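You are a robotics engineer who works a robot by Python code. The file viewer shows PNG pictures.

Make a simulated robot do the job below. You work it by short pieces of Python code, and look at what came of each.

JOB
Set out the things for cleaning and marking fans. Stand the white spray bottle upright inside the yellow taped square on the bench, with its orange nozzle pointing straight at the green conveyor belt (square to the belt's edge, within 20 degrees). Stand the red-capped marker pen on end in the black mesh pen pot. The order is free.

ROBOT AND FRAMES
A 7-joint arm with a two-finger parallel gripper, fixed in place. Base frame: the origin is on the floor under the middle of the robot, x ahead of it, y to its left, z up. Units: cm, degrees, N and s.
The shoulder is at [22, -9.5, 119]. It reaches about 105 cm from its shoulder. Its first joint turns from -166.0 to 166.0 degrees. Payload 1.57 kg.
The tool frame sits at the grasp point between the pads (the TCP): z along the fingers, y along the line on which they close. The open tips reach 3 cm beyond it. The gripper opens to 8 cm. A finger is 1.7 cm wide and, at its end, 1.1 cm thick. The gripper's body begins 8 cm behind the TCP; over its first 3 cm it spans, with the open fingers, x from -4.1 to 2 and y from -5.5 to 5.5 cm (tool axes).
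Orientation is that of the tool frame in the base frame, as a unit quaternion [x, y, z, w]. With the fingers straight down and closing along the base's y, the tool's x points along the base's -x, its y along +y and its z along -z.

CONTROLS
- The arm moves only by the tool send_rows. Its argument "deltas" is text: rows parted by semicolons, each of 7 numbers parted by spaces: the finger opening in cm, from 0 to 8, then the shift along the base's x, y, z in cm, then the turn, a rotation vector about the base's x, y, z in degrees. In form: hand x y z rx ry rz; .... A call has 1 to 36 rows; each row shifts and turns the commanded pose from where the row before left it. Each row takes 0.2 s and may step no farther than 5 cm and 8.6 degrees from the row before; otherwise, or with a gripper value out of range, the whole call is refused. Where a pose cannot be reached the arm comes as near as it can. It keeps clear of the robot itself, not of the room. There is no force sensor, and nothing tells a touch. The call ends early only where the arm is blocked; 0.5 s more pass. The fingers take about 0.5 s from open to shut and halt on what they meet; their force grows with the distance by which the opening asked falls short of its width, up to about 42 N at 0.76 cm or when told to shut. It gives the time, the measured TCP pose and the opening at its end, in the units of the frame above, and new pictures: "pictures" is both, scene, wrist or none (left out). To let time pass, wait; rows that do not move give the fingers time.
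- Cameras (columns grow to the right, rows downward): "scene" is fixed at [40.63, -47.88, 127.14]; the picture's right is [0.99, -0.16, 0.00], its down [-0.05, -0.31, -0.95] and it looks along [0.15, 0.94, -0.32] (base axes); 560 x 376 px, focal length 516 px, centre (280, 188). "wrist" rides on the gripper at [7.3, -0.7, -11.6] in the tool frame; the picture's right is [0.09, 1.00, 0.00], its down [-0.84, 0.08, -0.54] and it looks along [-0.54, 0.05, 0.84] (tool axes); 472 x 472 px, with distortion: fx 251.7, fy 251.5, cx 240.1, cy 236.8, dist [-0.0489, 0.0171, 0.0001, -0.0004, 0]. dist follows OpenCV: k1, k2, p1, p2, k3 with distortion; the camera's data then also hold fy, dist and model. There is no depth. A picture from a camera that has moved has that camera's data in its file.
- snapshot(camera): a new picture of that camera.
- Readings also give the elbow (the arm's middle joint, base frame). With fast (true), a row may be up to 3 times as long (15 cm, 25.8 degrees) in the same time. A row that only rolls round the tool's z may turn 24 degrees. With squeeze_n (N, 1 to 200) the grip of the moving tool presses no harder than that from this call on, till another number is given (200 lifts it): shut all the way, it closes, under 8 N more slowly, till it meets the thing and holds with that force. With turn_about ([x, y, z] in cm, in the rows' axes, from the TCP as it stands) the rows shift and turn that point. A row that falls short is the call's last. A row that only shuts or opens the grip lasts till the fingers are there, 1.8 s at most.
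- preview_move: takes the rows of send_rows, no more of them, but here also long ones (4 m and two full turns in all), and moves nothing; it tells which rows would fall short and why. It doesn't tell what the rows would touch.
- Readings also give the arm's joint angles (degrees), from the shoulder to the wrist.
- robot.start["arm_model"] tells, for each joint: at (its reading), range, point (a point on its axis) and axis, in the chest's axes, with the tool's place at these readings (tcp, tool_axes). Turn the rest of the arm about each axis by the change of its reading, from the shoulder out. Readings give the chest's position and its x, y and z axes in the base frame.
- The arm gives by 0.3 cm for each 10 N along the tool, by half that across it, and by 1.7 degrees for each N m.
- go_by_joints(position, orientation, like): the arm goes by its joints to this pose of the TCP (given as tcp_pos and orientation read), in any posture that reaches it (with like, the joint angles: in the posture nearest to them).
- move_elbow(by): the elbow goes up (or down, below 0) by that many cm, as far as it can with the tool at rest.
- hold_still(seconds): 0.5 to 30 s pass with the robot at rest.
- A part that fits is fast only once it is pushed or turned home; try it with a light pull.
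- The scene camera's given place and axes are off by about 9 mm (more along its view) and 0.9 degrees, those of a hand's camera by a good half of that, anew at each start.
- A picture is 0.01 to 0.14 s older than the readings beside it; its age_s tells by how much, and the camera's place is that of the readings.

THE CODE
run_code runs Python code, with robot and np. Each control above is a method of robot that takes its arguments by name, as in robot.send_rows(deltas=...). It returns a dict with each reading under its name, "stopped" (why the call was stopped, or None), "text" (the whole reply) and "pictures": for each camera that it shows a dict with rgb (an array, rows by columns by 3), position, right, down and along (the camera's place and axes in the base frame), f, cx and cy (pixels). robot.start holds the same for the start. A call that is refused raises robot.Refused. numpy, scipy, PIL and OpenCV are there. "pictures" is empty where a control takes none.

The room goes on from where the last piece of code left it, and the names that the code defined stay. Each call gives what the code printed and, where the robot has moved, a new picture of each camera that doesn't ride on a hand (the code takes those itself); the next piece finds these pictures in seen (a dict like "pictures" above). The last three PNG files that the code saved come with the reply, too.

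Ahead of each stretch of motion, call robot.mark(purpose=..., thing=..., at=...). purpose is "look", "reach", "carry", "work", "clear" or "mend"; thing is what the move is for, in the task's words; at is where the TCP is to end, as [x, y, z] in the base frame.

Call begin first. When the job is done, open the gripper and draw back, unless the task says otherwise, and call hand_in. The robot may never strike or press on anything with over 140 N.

Request:
begin()

```text
The code runs in /workdir/runs/start0.
time: 0.0
tcp_pos: [59.24, -7.69, 114.22]
orientation: [0.0, 1.0, 0.0, 0.0]
grip_width: 7.99
joint angles: [-2.2, 4.8, 0.6, 131.7, -13.4, 50.6, -10.4]
elbow: [29.61, -9.16, 162.32]
chest position: [22.03, -0.0, 118.94]
chest axes: [[1.0, 0.0004, -0.0008], [-0.0004, 1.0, 0.0005], [0.0008, -0.0005, 1.0]]
at 0 s; pictures: scene
```

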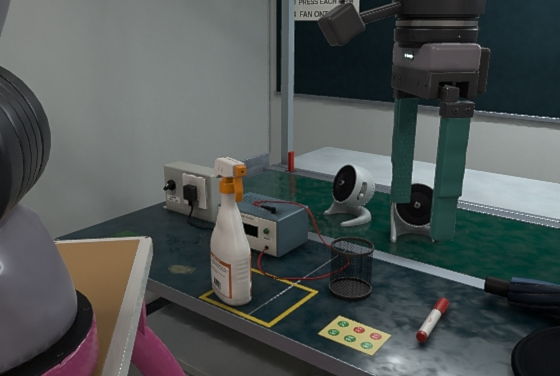

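```python
from PIL import Image
import cv2, json
print(robot.start.keys())
print(robot.start['text'])
print(robot.start['arm_model'])
s=robot.snapshot(camera='scene'); w=robot.snapshot(camera='wrist')
print(s['text'],w['text'])
S0=s['pictures']['scene'];W0=w['pictures']['wrist']
for P in (S0,W0): print({k:v for k,v in P.items() if k!='rgb'})
def save(P,name,scale=2,crop=None):
    im=Image.fromarray(P['rgb'].astype(np.uint8))
    if crop: im=im.crop(crop)
    im=im.resize((int(im.width*scale),int(im.height*scale)),Image.BICUBIC); im.save(name)
save(S0,'s0.png',3);save(W0,'w0.png',2)
```

```text
dict_keys(['stopped', 'text', 'time', 'tcp_pos', 'orientation', 'grip_width', 'joint angles', 'elbow', 'chest position', 'chest axes', 'pictures', 'arm_model'])
time: 0.0
tcp_pos: [59.24, -7.69, 114.22]
orientation: [0.0, 1.0, 0.0, 0.0]
grip_width: 7.99
joint angles: [-2.2, 4.8, 0.6, 131.7, -13.4, 50.6, -10.4]
elbow: [29.61, -9.16, 162.32]
chest position: [22.03, -0.0, 118.94]
chest axes: [[1.0, 0.0004, -0.0008], [-0.0004, 1.0, 0.0005], [0.0008, -0.0005, 1.0]]
{'at': [-2.22, 4.84, 0.63, 131.7, -13.38, 50.62, -10.42], 'range': [[-164.0, 164.0], [-84.0, 118.0], [-147.0, 147.0], [2.0, 147.0], [-164.0, 164.0], [-164.0, 164.0], [-172.0, 172.0]], 'point': [[-0.09, -9.45, -14.93], [-0.1, -9.44, 0.07], [0.99, -9.39, 13.06], [7.56, -9.07, 43.04], [18.98, -8.5, 36.89], [37.0, -7.6, 17.88], [37.01, -7.6, 10.88]], 'axis': [[0.0008, -0.0005, -1.0], [-0.0388, 0.9992, -0.0005], [0.0834, 0.0038, 0.9965], [-0.0497, 0.9988, 0.0004], [0.6876, 0.0344, -0.7253], [0.1569, 0.8515, -0.5004], [0.0009, -0.0004, -1.0]], 'slides': [False, False, False, False, False, False, False], 'tcp': [37.02, -7.61, -4.62], 'tool_axes': [[-1.0, -0.0002, -0.0009], [-0.0002, 1.0, -0.0004], [0.0009, -0.0004, -1.0]]}
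taken taken
{'position': array([ 40.63, -47.88, 127.14]), 'right': array([ 0.9871, -0.1601,  0.    ]), 'down': array([-0.0508, -0.3131, -0.9484]), 'along': array([ 0.1518,  0.9361, -0.3172]), 'f': 516.5, 'cx': 280.0, 'cy': 188.0, 'age_s': 0.043}
{'position': array([ 52.07,  -8.51, 125.74]), 'right': array([-0.0921,  0.9958,  0.001 ]), 'down': array([0.837 , 0.0769, 0.5418]), 'along': array([ 0.5394,  0.0507, -0.8406]), 'f': 251.7, 'cx': 240.1, 'cy': 236.8, 'fy': 251.5, 'dist': array([-0.0489,  0.0171,  0.0001, -0.0004,  0.    ]), 'model': 'radial', 'age_s': 0.045}
at 0 s; pictures: s0.png, w0.png
```

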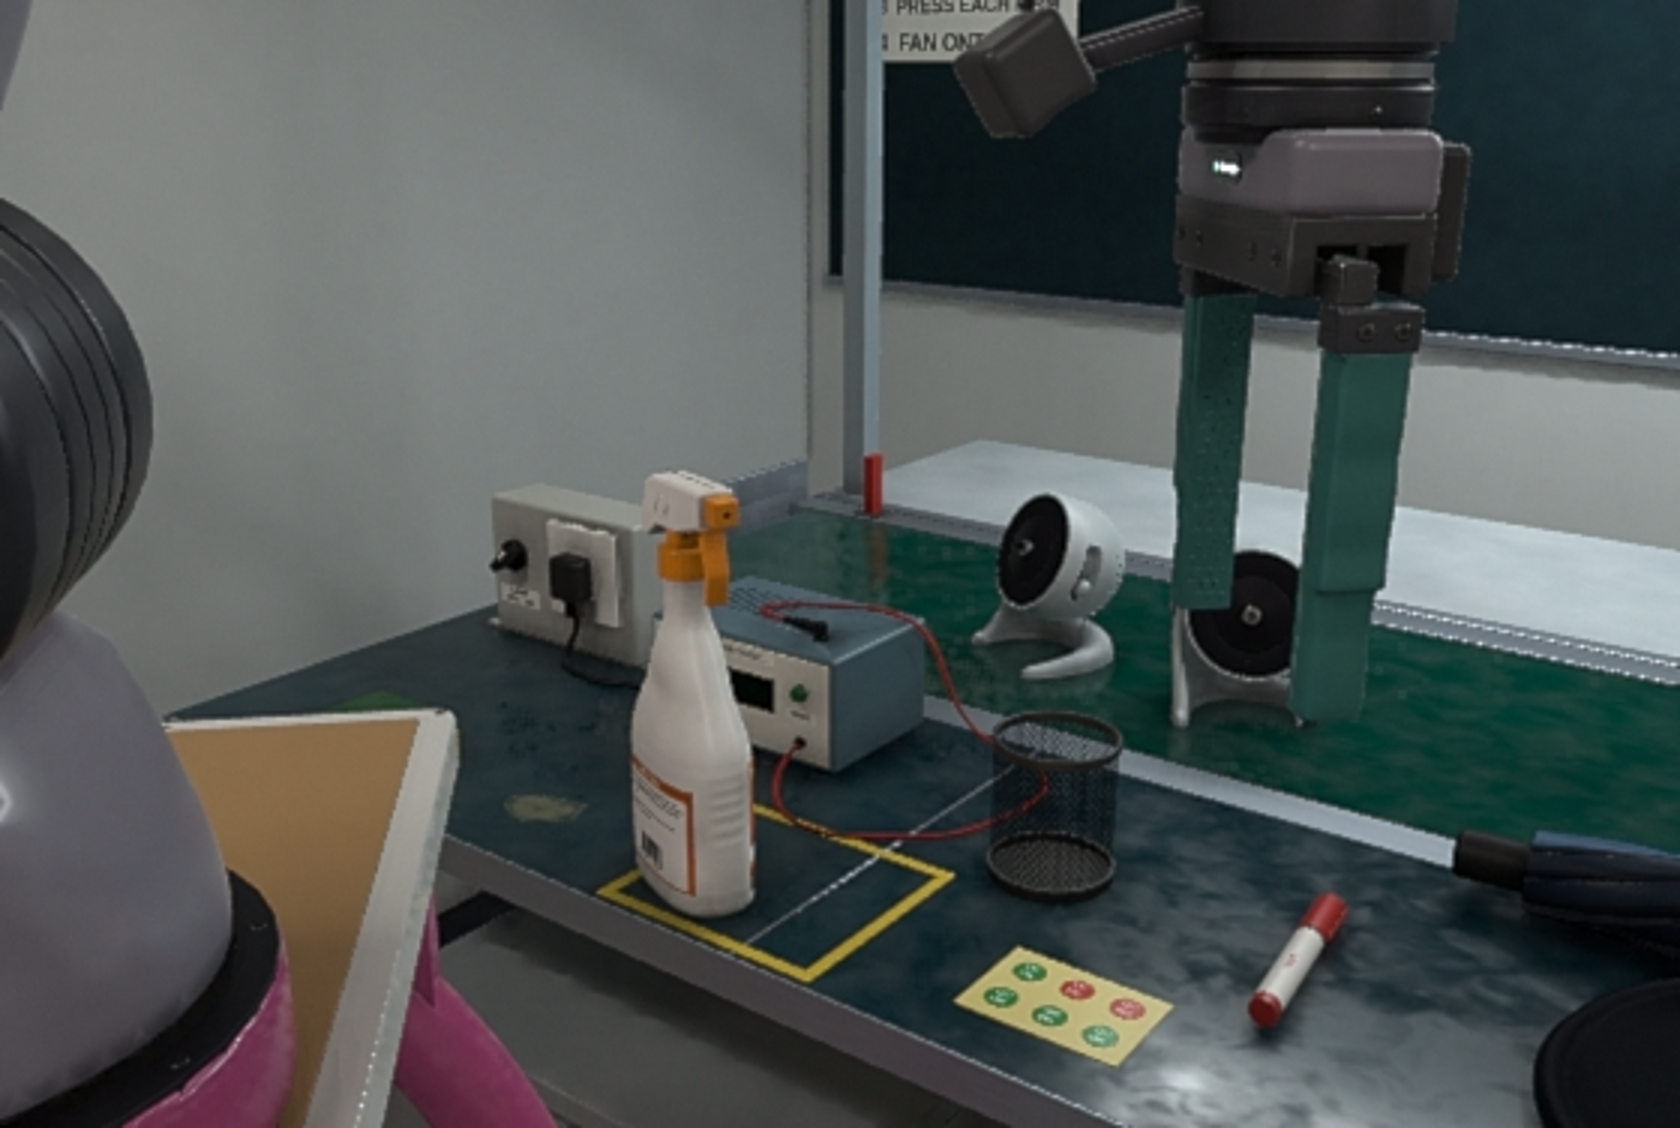

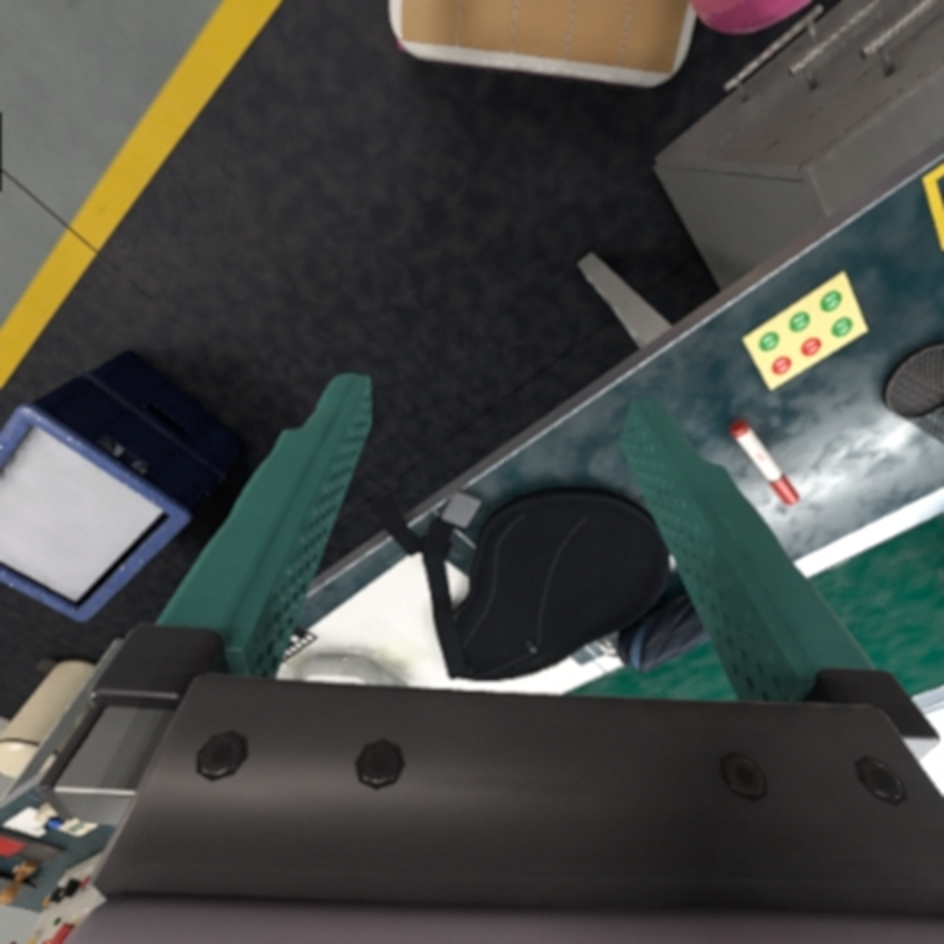

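```python
def ray(P,u,v):
    if 'dist' in P:
        K=np.array([[P['f'],0,P['cx']],[0,P['fy'],P['cy']],[0,0,1]])
        x,y=cv2.undistortPoints(np.array([[[u,v]]],float),K,np.array(P['dist']))[0,0]
    else: x=(u-P['cx'])/P['f'];y=(v-P['cy'])/P['f']
    d=P['along']+x*P['right']+y*P['down']
    return np.array(P['position']),d/np.linalg.norm(d)
def proj(P,X):
    d=np.array(X,float)-P['position'];c=np.array([d@P['right'],d@P['down'],d@P['along']])
    if 'dist' in P:
        K=np.array([[P['f'],0,P['cx']],[0,P['fy'],P['cy']],[0,0,1]])
        return cv2.projectPoints(c.reshape(1,1,3),np.zeros(3),np.zeros(3),K,np.array(P['dist']))[0].ravel()
    return np.array([P['cx']+P['f']*c[0]/c[2],P['cy']+P['f']*c[1]/c[2]])
def tri(*rs):
    A=np.zeros((3,3));b=np.zeros(3)
    for o,d in rs:
        M=np.eye(3)-np.outer(d,d);A+=M;b+=M@o
    X=np.linalg.solve(A,b)
    return X,[float(np.linalg.norm(np.cross(X-o,d))) for o,d in rs]
def onz(P,u,v,z):
    o,d=ray(P,u,v);return o+d*(z-o[2])/d[2]
np.set_printoptions(precision=2,suppress=True)
def px(u,v,s): return ((u+.5)/s-.5,(v+.5)/s-.5)
pairs={'mk_tail':((1263,1010),(738,428)),'mk_cap':((1333,903),(791,499)),'s1':((1018,946),(868,330)),'s2':((1172,1007),(772,390)),'s3':((1118,1064),(742,339)),'s4':((955,1001),(845,271)),'sq':((808,980),(922,176))}
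for k,(a,b) in pairs.items():
    print(k,tri(ray(S0,*px(*a,3)),ray(W0,*px(*b,2))))
save(S0,'a.png',7,(185,145,335,335));save(S0,'b.png',6,(300,220,480,360));save(W0,'c.png',6,(330,60,472,270))
```

```text
mk_tail (array([76.27, 23.5 , 74.69]), [0.4422875447207038, 0.44228754472067977])
mk_cap (array([85.95, 34.66, 74.1 ]), [0.5363718031977018, 0.5363718031977007])
s1 (array([64.14, 33.25, 74.23]), [0.777082703534846, 0.7770827035348443])
s2 (array([71.84, 26.33, 73.5 ]), [0.5518399406935707, 0.5518399406935722])
s3 (array([66.16, 19.86, 74.95]), [0.6189024142402858, 0.6189024142402786])
s4 (array([58.74, 27.56, 74.73]), [0.824291298436183, 0.8242912984361799])
sq (array([50.4, 29.7, 75.8]), [0.8970579496084313, 0.8970579496084536])
at 0 s; pictures: a.png, b.png, c.png
```

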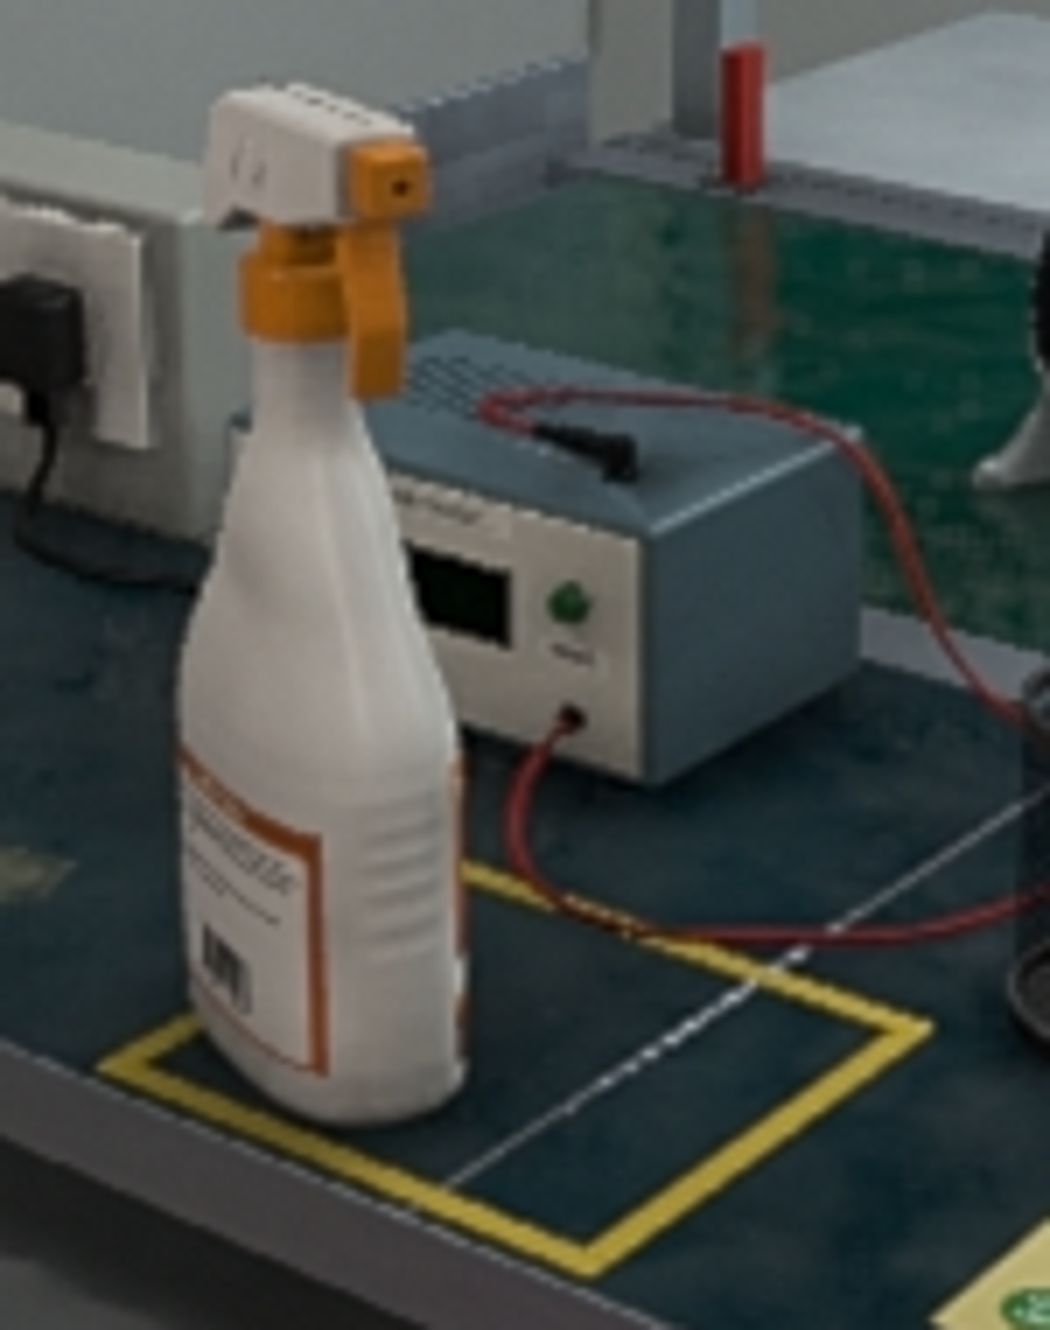

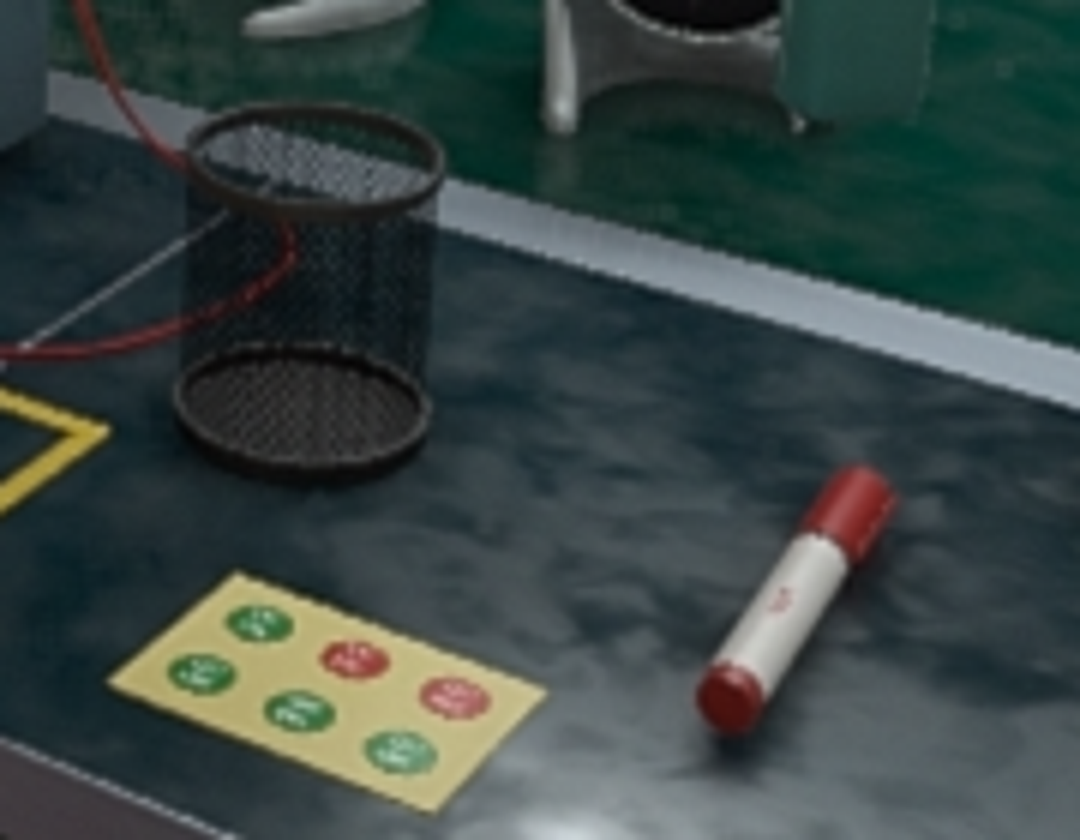

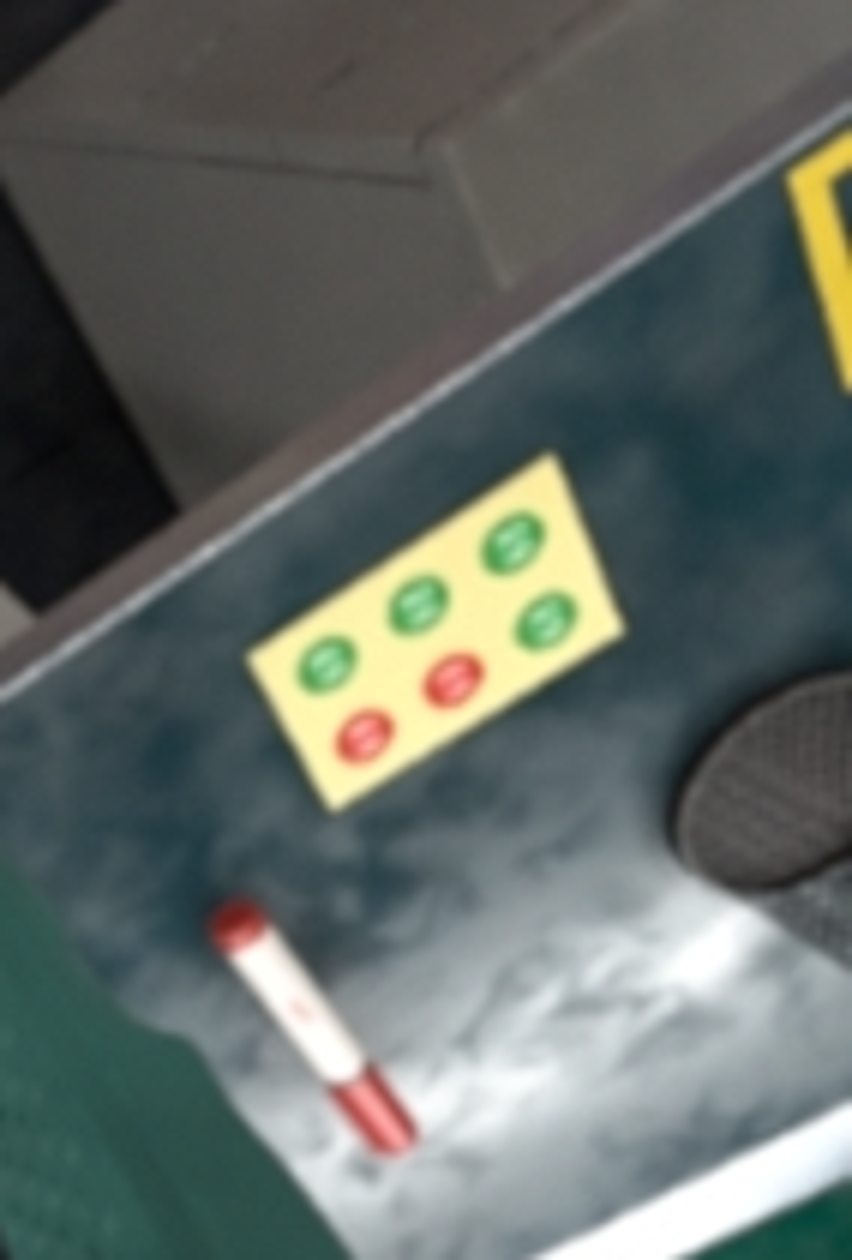

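```python
def A(u,v): return (185+(u+.5)/7-.5,145+(v+.5)/7-.5)
def B(u,v): return (300+(u+.5)/6-.5,220+(v+.5)/6-.5)
def C(u,v): return (330+(u+.5)/6-.5,60+(v+.5)/6-.5)
for z in (73,74,75):
    print('z',z)
    L={'sqL':A(95,1066),'sqN':A(590,1278),'sqR':A(936,1025),'sqFarEdge':A(465,858),'belt1':B(50,115),'belt2':B(1079,410),'beltg1':B(445,178),'beltg2':B(1079,352),'edge1':A(0,1040),'edge2':A(660,1325),
    'potfront':B(300,482),'potL':B(173,415),'potR':B(432,420),'botfront':A(375,1128),'boxc':A(645,785),'boxc2':A(862,660)}
    for k,p in L.items(): print(' ',k,onz(S0,*p,z))
T=np.array([59.24,-7.69,114.22])
im=cv2.resize(S0['rgb'].astype(np.uint8),None,fx=5,fy=5,interpolation=cv2.INTER_CUBIC)
for sy in(-1,1):
  for dx in(-.85,.85):
    for dy in (4,5.1):
      p=proj(S0,T+[dx,sy*dy,-3]);cv2.circle(im,tuple(((p+.5)*5-.5).astype(int)),3,(255,0,0),-1)
Image.fromarray(im[300:1350,1800:2550]).save('a.png')
```

```text
z 73
  sqL [39.02 45.88 73.  ]
  sqN [51.67 32.97 73.  ]
  sqR [63.6  44.27 73.  ]
  sqFarEdge [51.   57.13 73.  ]
  belt1 [67.04 70.41 73.  ]
  belt2 [97.19 40.11 73.  ]
  beltg1 [81.57 61.73 73.  ]
  beltg2 [99.38 44.   73.  ]
  edge1 [36.29 47.82 73.  ]
  edge2 [53.15 30.6  73.  ]
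  potfront [68.99 39.82 73.  ]
  potL [65.9  44.84 73.  ]
  potR [74.68 43.06 73.  ]
  botfront [46.74 41.22 73.  ]
  boxc [57.57 61.46 73.  ]
  boxc2 [66.97 70.36 73.  ]
z 74
  sqL [39.05 44.15 74.  ]
  sqN [51.47 31.47 74.  ]
  sqR [63.18 42.57 74.  ]
  sqFarEdge [50.81 55.19 74.  ]
  belt1 [66.55 68.23 74.  ]
  belt2 [96.15 38.49 74.  ]
  beltg1 [80.82 59.71 74.  ]
  beltg2 [98.29 42.31 74.  ]
  edge1 [36.37 46.05 74.  ]
  edge2 [52.92 29.15 74.  ]
  potfront [68.46 38.2  74.  ]
  potL [65.44 43.12 74.  ]
  potR [74.05 41.38 74.  ]
  botfront [46.63 39.57 74.  ]
  boxc [57.26 59.44 74.  ]
  boxc2 [66.48 68.17 74.  ]
z 75
  sqL [39.08 42.42 75.  ]
  sqN [51.27 29.98 75.  ]
  sqR [62.75 40.86 75.  ]
  sqFarEdge [50.62 53.25 75.  ]
  belt1 [66.06 66.04 75.  ]
  belt2 [95.1  36.86 75.  ]
  beltg1 [80.06 57.68 75.  ]
  beltg2 [97.21 40.61 75.  ]
  edge1 [36.45 44.28 75.  ]
  edge2 [52.69 27.7  75.  ]
  potfront [67.94 36.58 75.  ]
  potL [64.97 41.41 75.  ]
  potR [73.43 39.7  75.  ]
  botfront [46.52 37.93 75.  ]
  boxc [56.95 57.43 75.  ]
  boxc2 [66.   65.99 75.  ]
at 0 s; pictures: a.png
```

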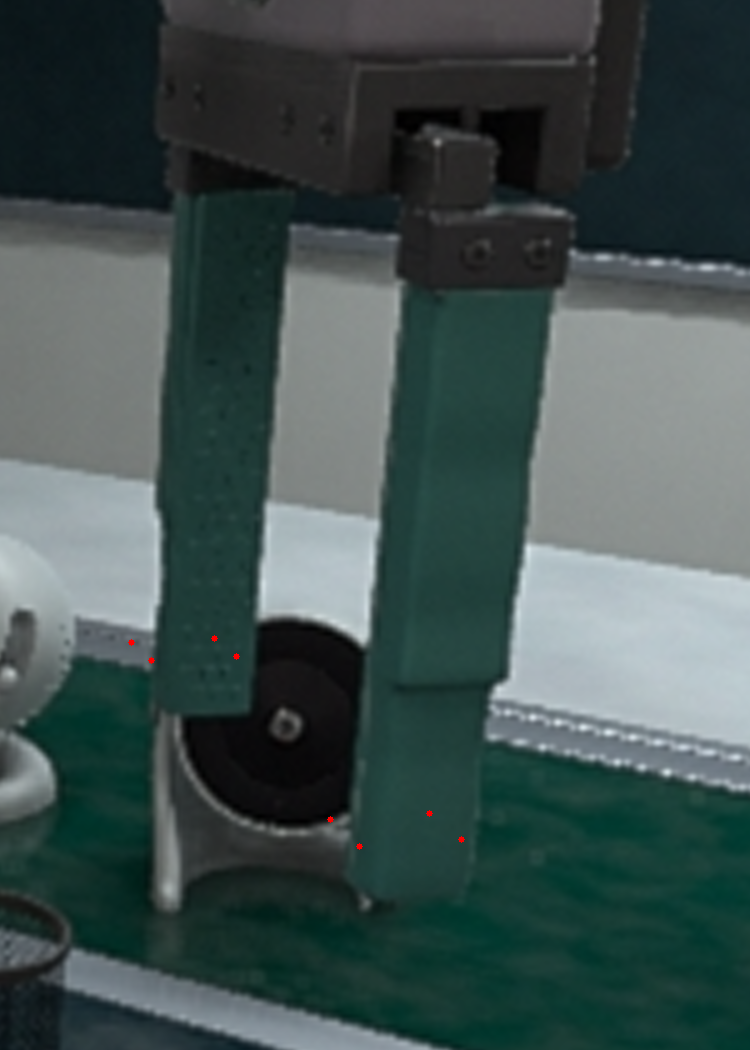

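```python
from scipy.spatial.transform import Rotation as Ro, Slerp
from scipy.optimize import least_squares
AM=robot.start['arm_model'];CH=np.array(robot.start['chest position']);CA=np.array(robot.start['chest axes']).T
def fk(q):
    R=np.eye(3);t=np.zeros(3);pts=[]
    for i in range(7):
        a=np.array(AM['axis'][i]);a=a/np.linalg.norm(a);p=np.array(AM['point'][i])
        pts.append(CH+CA@(R@p+t))
        Ri=Ro.from_rotvec(a*np.radians(q[i]-AM['at'][i])).as_matrix()
        t=t+R@(p-Ri@p);R=R@Ri
    return CH+CA@(R@np.array(AM['tcp'])+t),CA@R@np.array(AM['tool_axes']).T,pts
def ikstep(q,p,R):
    q=np.array(q,float)
    for it in range(30):
        p0,R0,_=fk(q);e=np.r_[p-p0,30*Ro.from_matrix(R@R0.T).as_rotvec()]
        if np.linalg.norm(e)<.01:break
        J=np.zeros((6,7))
        for i in range(7):
            d=q.copy();d[i]+=.01;p1,R1,_=fk(d);J[:,i]=np.r_[p1-p0,30*Ro.from_matrix(R1@R0.T).as_rotvec()]/.01
        q+=J.T@np.linalg.solve(J@J.T+1e-4*np.eye(6),e)
    return q,np.linalg.norm(e)
def ori(xaz,pitch=0):
    # fingers down with tool x at azimuth xaz; pitch>0 swings the fingers towards tool x
    c,s=np.cos(np.radians(xaz)),np.sin(np.radians(xaz))
    x=np.array([c,s,0]);z=np.array([0,0,-1.]);y=np.cross(z,x)
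    return np.c_[x,y,z]@Ro.from_euler('y',pitch,degrees=True).as_matrix()
def simpath(q,poses):
    p0,R0,_=fk(q)
    for p,R in poses:
        sl=Slerp([0,1],Ro.from_matrix([R0,R]))
        for t in np.linspace(0,1,15)[1:]:
            q,e=ikstep(q,p0+(np.array(p)-p0)*t,sl(t).as_matrix())
        print(np.round(q),round(e,2),'elbow',fk(q)[2][3],'wrist',fk(q)[2][5]);p0=np.array(p,float);R0=R
    return q
def longrows(p0,R0,poses,g=4):
    out=[]
    for p,R in poses:
        out.append(' '.join('%.3f'%v for v in np.r_[g,np.array(p)-p0,Ro.from_matrix(R@R0.T).as_rotvec(degrees=True)]));p0=np.array(p,float);R0=R
    return '; '.join(out)
optN=[((78,28,100),ori(229)),((84,32,77),ori(229)),((83,32,92),ori(229)),((68,40,100),ori(229,-80)),((68,40,87),ori(229,-80)),((62,33,105),ori(229,-60)),((45,43,110),ori(110)),((45,43,99),ori(110)),((51,43,100),ori(225))]
optF=[((78,28,100),ori(49)),((84,32,77),ori(49)),((83,32,92),ori(49)),((68,40,100),ori(49,80)),((68,40,87),ori(49,80)),((62,33,105),ori(49,60)),((45,43,110),ori(110)),((45,43,99),ori(110)),((51,43,100),ori(225))]
for o in (optN,optF):
    simpath(AM['at'],o)
    print(robot.preview_move(deltas=longrows(T,ori(180),o))['text'])
```

```text
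[-26.  50.  13.  81. -29.  59. -22.] 0.0 elbow [ 53.75   6.82 144.07] wrist [ 78.   28.  122.5]
[-29.  80.  11.  53. -30.  56. -23.] 0.0 elbow [ 59.67  12.25 122.3 ] wrist [84.  32.  99.5]
[-28.  64.  12.  64. -30.  62. -24.] 0.01 elbow [ 57.53  10.59 134.39] wrist [ 82.99  32.   114.5 ]
[-38.  54.   9. 121.  21. -87.  19.] 0.0 elbow [ 50.86  14.26 141.51] wrist [ 53.46  23.28 103.91]
[-38.  71.   9. 111.  23. -97.  20.] 0.0 elbow [ 55.11  17.05 129.12] wrist [53.46 23.28 90.91]
[-40.  33.   6. 135.  13. -56.  12.] 0.0 elbow [ 42.38   8.53 153.13] wrist [ 49.22  18.29 116.25]
[-59.  31.  10. 100. 189. -58. -23.] 0.0 elbow [ 34.58  12.77 154.39] wrist [ 45.   43.  132.5]
[-60.  40.   8. 103. 182. -43. -25.] 0.01 elbow [ 36.87  17.72 149.73] wrist [ 45.   43.  121.5]
[ -34.   48.   40.   98.  156.  -57. -118.] 0.0 elbow [ 49.19  11.92 145.58] wrist [ 51.    43.01 122.5 ]
every row is in reach
[-46.  51. -19.  81.   3.  60. 136.] 0.0 elbow [ 48.1   15.31 143.65] wrist [ 78.    27.99 122.5 ]
[-41.  81. -17.  53.   7.  57. 139.] 0.0 elbow [ 55.61  18.17 121.97] wrist [84.   31.99 99.5 ]
[-43.  65. -19.  64.   4.  64. 137.] 0.01 elbow [ 52.65  17.73 133.95] wrist [ 82.99  31.98 114.5 ]
[ -6.  70.  48. 121.  15. -82. 159.] 0.0 elbow [ 63.11  -2.15 131.51] wrist [ 53.47  23.27 103.9 ]
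[ -9.  85.  41. 111.   6. -86. 161.] 0.0 elbow [ 64.54   0.02 119.86] wrist [53.47 23.27 90.9 ]
[ -1.  48.  52. 135.  32. -61. 152.] 0.0 elbow [ 55.8   -5.35 146.24] wrist [ 49.22  18.29 116.24]
[-86.  33. -27. 100.   2.  60. 105.] 0.0 elbow [ 25.55  16.94 153.59] wrist [ 45.    42.99 132.5 ]
[-83.  42. -23. 103.  12.  46. 105.] 0.01 elbow [ 27.36  21.95 148.85] wrist [ 45.    42.99 121.5 ]
[-56.  41.   7.  98. -20.  48.   9.] 0.0 elbow [ 39.31  17.17 148.92] wrist [ 51.   43.  122.5]
every row is in reach
at 0 s; pictures: scene
```

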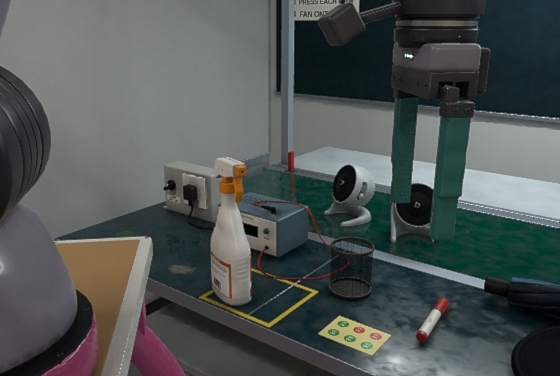

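```python
r=robot.preview_move(deltas=longrows(T,ori(180),optN[:5]));print({k:v for k,v in r.items() if k!='pictures'})
# what would the hand camera see from the approach pose?
Rc=np.c_[W0['right'],W0['down'],W0['along']];R00=ori(180)
camR=R00.T@Rc;camT=R00.T@(W0['position']-T)
def fakecam(p,R):
    P=dict(W0);P['position']=np.array(p)+R@camT;M=R@camR;P['right'],P['down'],P['along']=M.T;return P
for p,R in [((76,24,100),ori(229)),((80,28,95),ori(229)),((72,20,104),ori(215))]:
    P=fakecam(p,R)
    print(p,[ (k,proj(P,X)) for k,X in dict(mk=(81,29,75),pot=(70,42,84),potb=(70,42,74),bot=(45,43,74),head=(45,43,99),sq=(51,43,74)).items()])
```

```text
{'stopped': None, 'text': 'every row is in reach', 'every row is in reach': ''}
(76, 24, 100) [('mk', array([233.41, 185.44])), ('pot', array([356.88, 240.46])), ('potb', array([333.43, 207.12])), ('bot', array([499.4 , 119.08])), ('head', array([1417.36,  140.59])), ('sq', array([453.9 , 144.71]))]
(80, 28, 95) [('mk', array([239.26, 157.76])), ('pot', array([397.2 , 222.49])), ('potb', array([359.21, 186.66])), ('bot', array([583.22,  66.59])), ('head', array([48152.07, -6132.06])), ('sq', array([514.22, 105.3 ]))]
(72, 20, 104) [('mk', array([246.62, 207.5 ])), ('pot', array([361.54, 234.48])), ('potb', array([339.43, 205.34])), ('bot', array([478.5 ,  92.54])), ('head', array([1030.25,   63.47])), ('sq', array([439.51, 125.71]))]
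at 0 s; pictures: scene
```

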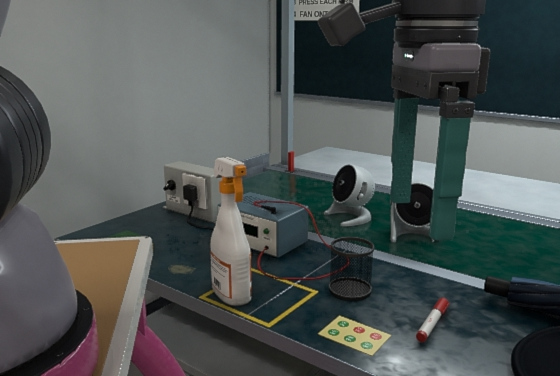

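```python
from scipy.interpolate import CubicSpline, PchipInterpolator
cur={'p':T.copy(),'R':ori(180),'g':8.0}
def plan(way,g=None,v=3.6,w=6.5,nmin=3):
    # smooth path through the waypoints [(p,R),...], eased at both ends
    P=np.array([cur['p']]+[np.array(a,float) for a,_ in way]);Rs=Ro.from_matrix([cur['R']]+[b for _,b in way])
    seg=np.maximum(np.linalg.norm(np.diff(P,axis=0),axis=1)/v,np.degrees((Rs[1:]*Rs[:-1].inv()).magnitude())/w)+1e-6
    s=np.r_[0,np.cumsum(seg)]
    f=PchipInterpolator(s,P) if len(P)>2 else (lambda x:P[0]+np.outer(x/s[-1],P[1]-P[0]))
    sl=Slerp(s,Rs)
    n=max(nmin,int(np.ceil(s[-1]+2)))
    while True:
        k=np.arange(n)+.5;sp=np.minimum(1,np.minimum(k,n-k)/2.5);x=np.clip(np.r_[0,np.cumsum(sp)]/sp.sum(),0,1)*s[-1]
        pp=f(x);rr=sl(x);dp=np.diff(pp,axis=0);dr=(rr[1:]*rr[:-1].inv()).as_rotvec(degrees=True)
        if np.linalg.norm(dp,axis=1).max()<min(4.9,v*1.3) and np.linalg.norm(dr,axis=1).max()<min(8.5,w*1.3):break
        n+=1
    g=cur['g'] if g is None else g
    rows='; '.join(' '.join('%.3f'%a for a in np.r_[g,dp[i],dr[i]]) for i in range(n))
    return rows,P[-1],Rs[-1].as_matrix(),g,pp,rr
def show(r):
    print({k:r[k] for k in('stopped','time','tcp_pos','orientation','grip_width','joint angles','elbow')})
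def go(way,g=None,pics='both',**kw):
    extra={k:kw.pop(k) for k in ('squeeze_n',) if k in kw}
    rows,p,R,g,_,_=plan(way,g,**kw)
    pv=robot.preview_move(deltas=rows)['text']
    if pv!='every row is in reach': print('PREVIEW',pv);return None
    r=robot.send_rows(deltas=rows,pictures=pics,**extra);cur.update(p=p,R=R,g=g);show(r)
    print('err',np.array(r['tcp_pos'])-p,(Ro.from_quat(r['orientation'])*Ro.from_matrix(R).inv()).as_rotvec(degrees=True))
    return r
robot.mark(purpose='reach',thing='red-capped marker pen',at=[83.5,32,77])
r1=go([((72,16,106),ori(212)),((80,27.5,93),ori(229))],g=5.0)
W1=r1['pictures']['wrist'];S1=r1['pictures']['scene']
save(W1,'w1.png',3);save(S1,'s1.png',3)
```

```text
{'stopped': None, 'time': 3.8, 'tcp_pos': [80.13, 27.5, 93.01], 'orientation': [-0.414, 0.91, 0.0, 0.002], 'grip_width': 4.98, 'joint angles': [-25.1, 56.8, 12.5, 78.5, -28.7, 53.6, -20.9], 'elbow': [56.63, 7.71, 139.57]}
err [0.13 0.   0.01] [ 0.1  -0.21 -0.07]
at 4 s; pictures: scene, w1.png, s1.png
```

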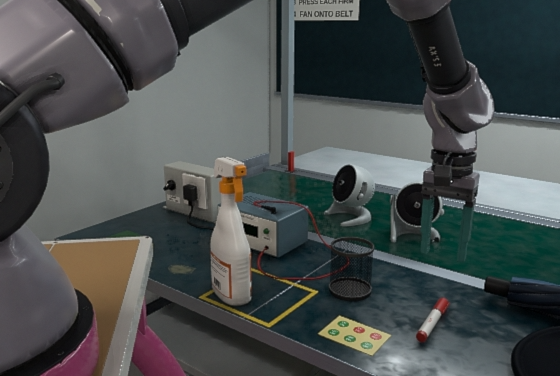

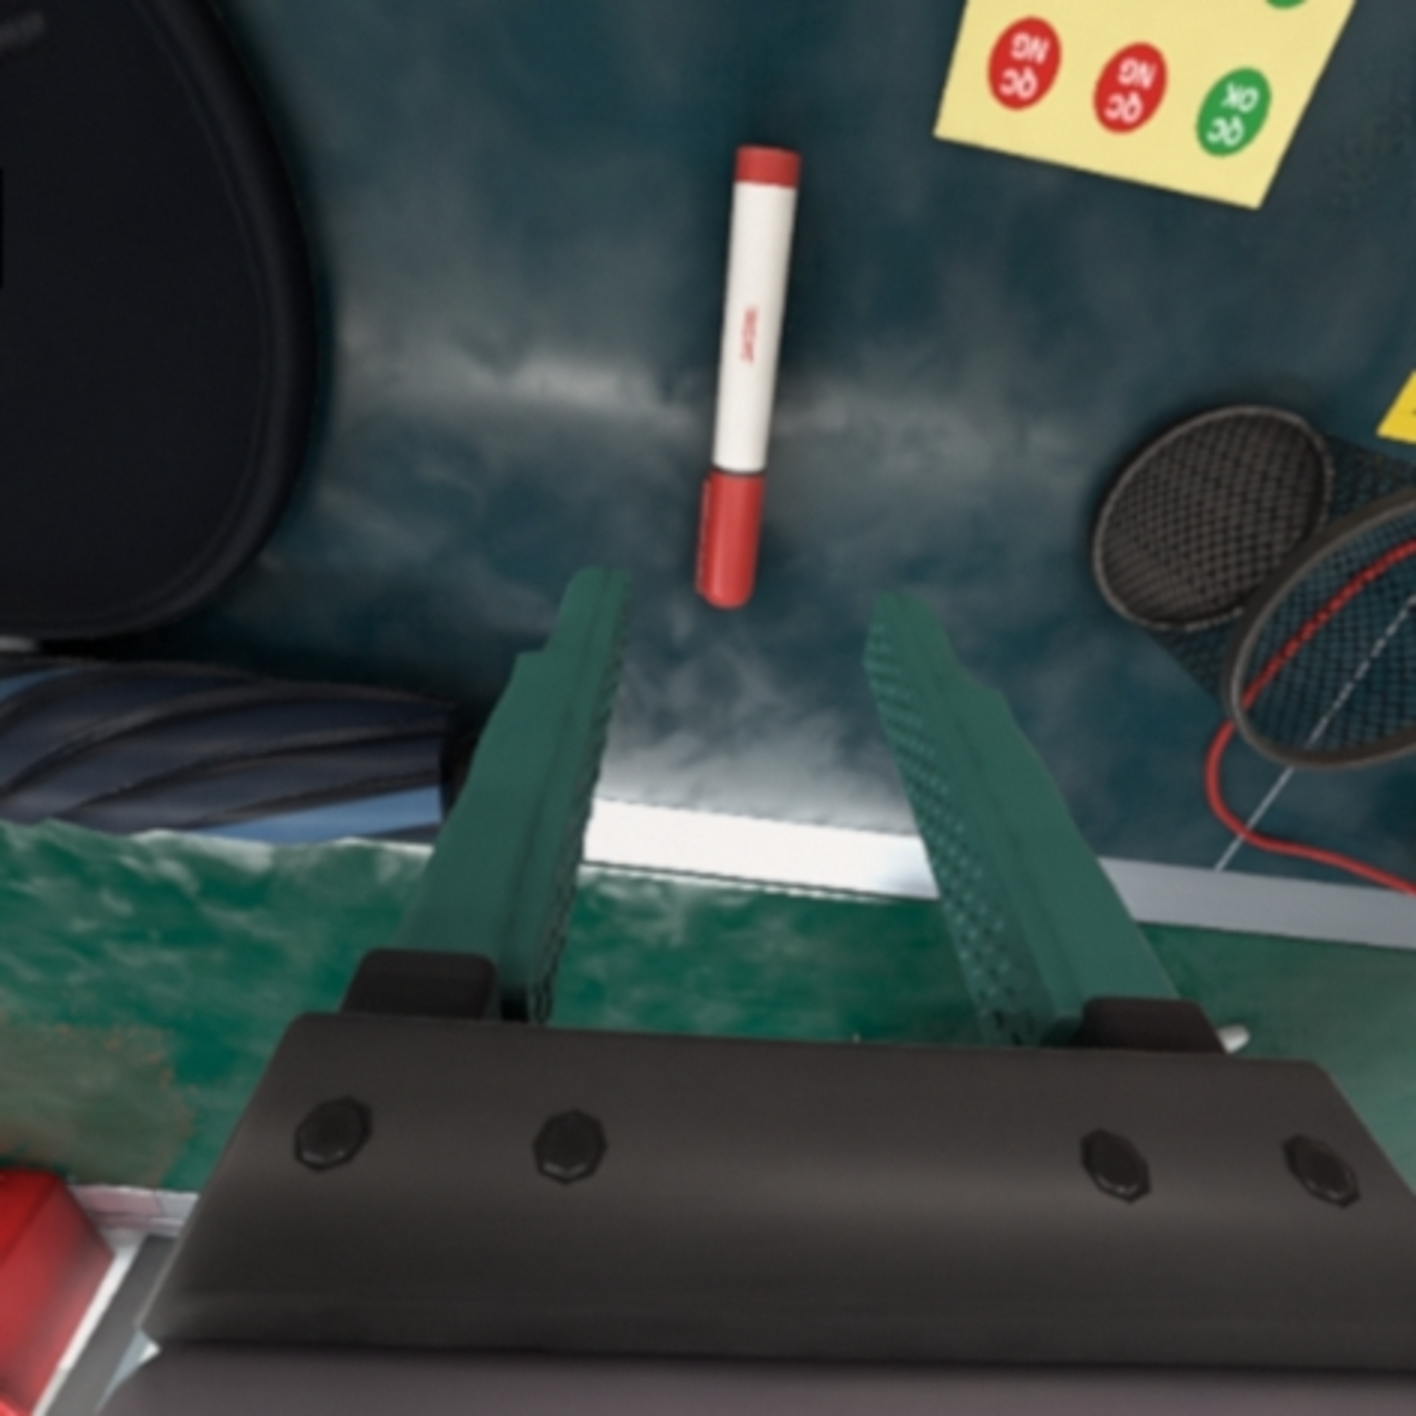

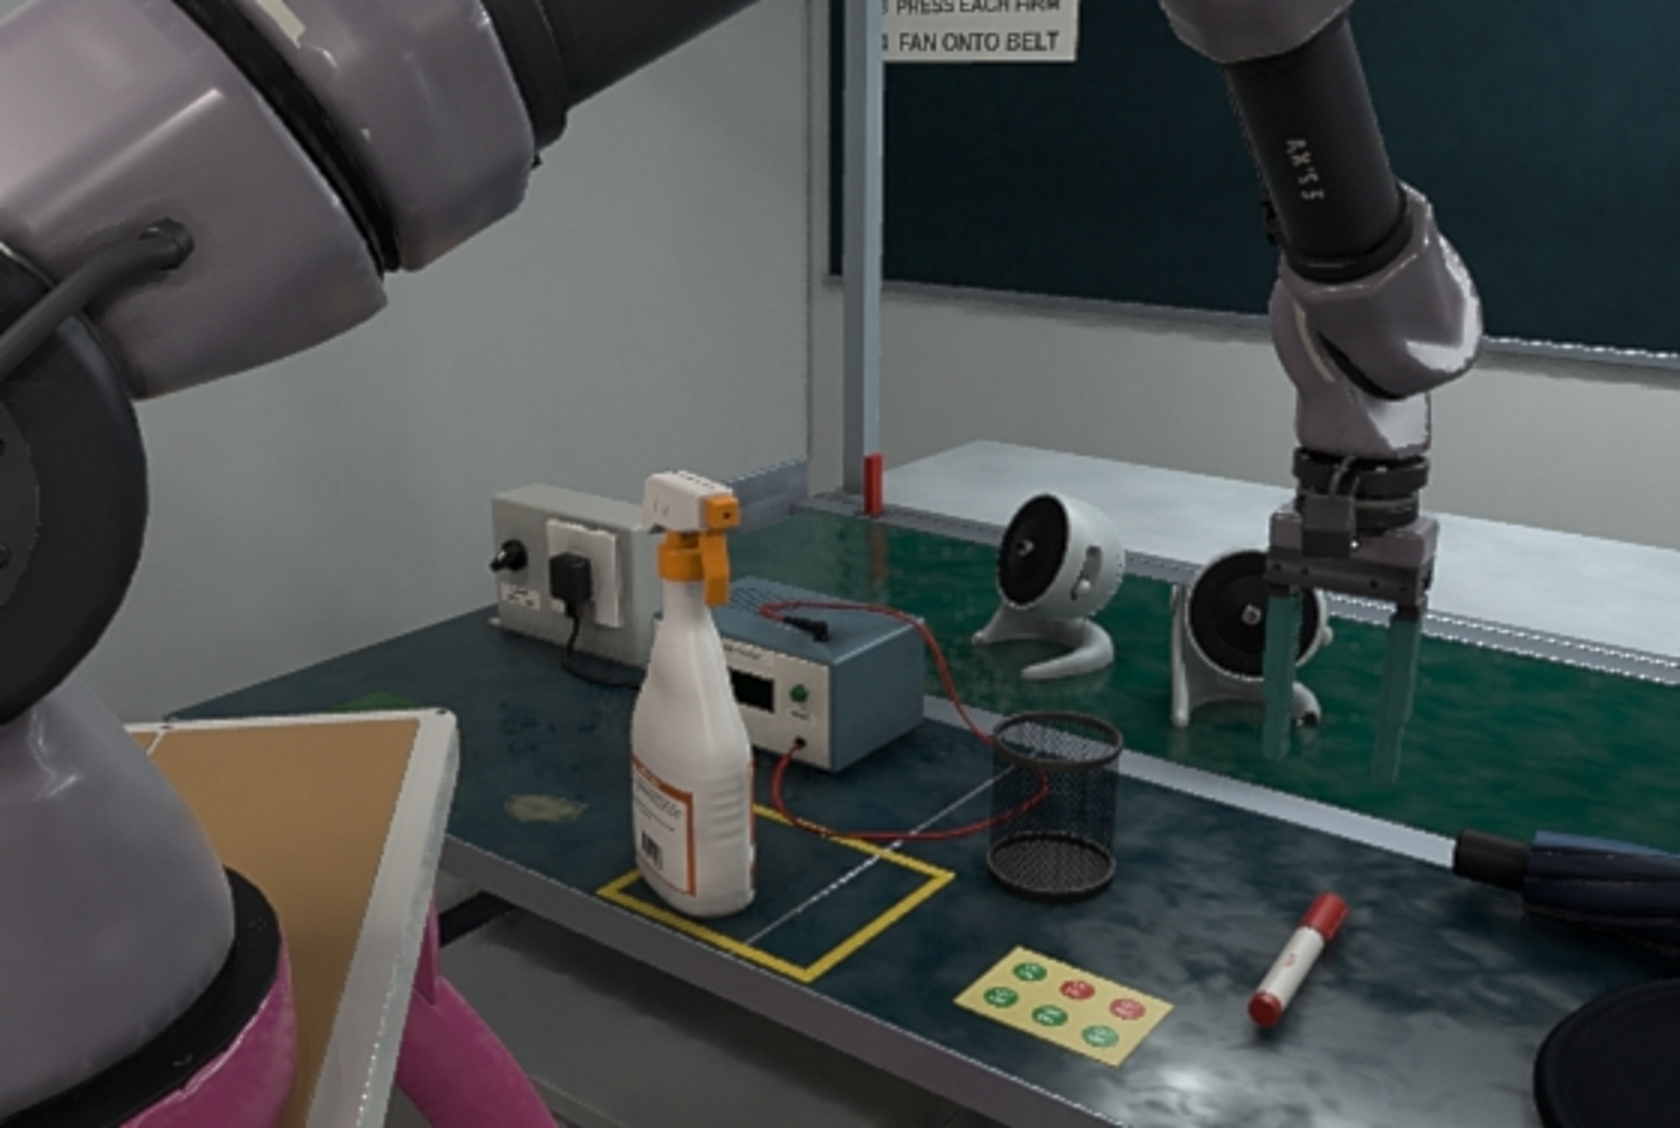

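```python
from scipy import ndimage as ndi
def stickers(P,box):
    im=P['rgb'].astype(float);x0,y0,x1,y1=box;c=im[y0:y1,x0:x1]
    yel=(np.minimum(c[...,0],c[...,1])-c[...,2]>35)&(np.abs(c[...,0]-c[...,1])<30)&(c[...,0]>120)
    f=ndi.binary_fill_holes(yel);l,n=ndi.label(f&~yel)
    return [(round(ndi.center_of_mass(l==i)[1]+x0,2),round(ndi.center_of_mass(l==i)[0]+y0,2),int((l==i).sum())) for i in range(1,n+1) if (l==i).sum()>15]
print(stickers(S0,(310,305,400,365)));print(stickers(W0,(365,130,440,200)));print(stickers(W1,(300,0,460,80)))
save(S1,'a.png',10,(405,160,495,275));save(W1,'b.png',8,(160,170,330,250));save(W0,'c.png',6,(130,170,370,260))
```

```text
[(np.float64(342.95), np.float64(323.55), 55), (np.float64(358.54), np.float64(329.55), 69), (np.float64(333.19), np.float64(331.9), 58), (np.float64(375.36), np.float64(335.93), 72), (np.float64(349.38), np.float64(338.23), 64), (np.float64(366.44), np.float64(344.96), 73)]
[(np.float64(414.87), np.float64(150.29), 76), (np.float64(399.28), np.float64(160.57), 74), (np.float64(420.59), np.float64(163.07), 70), (np.float64(383.98), np.float64(170.38), 66), (np.float64(405.14), np.float64(172.81), 101), (np.float64(390.23), np.float64(182.21), 95)]
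[(np.float64(340.95), np.float64(20.71), 711), (np.float64(376.43), np.float64(28.93), 697), (np.float64(410.73), np.float64(36.96), 540)]
at 4 s; pictures: a.png, b.png, c.png
```

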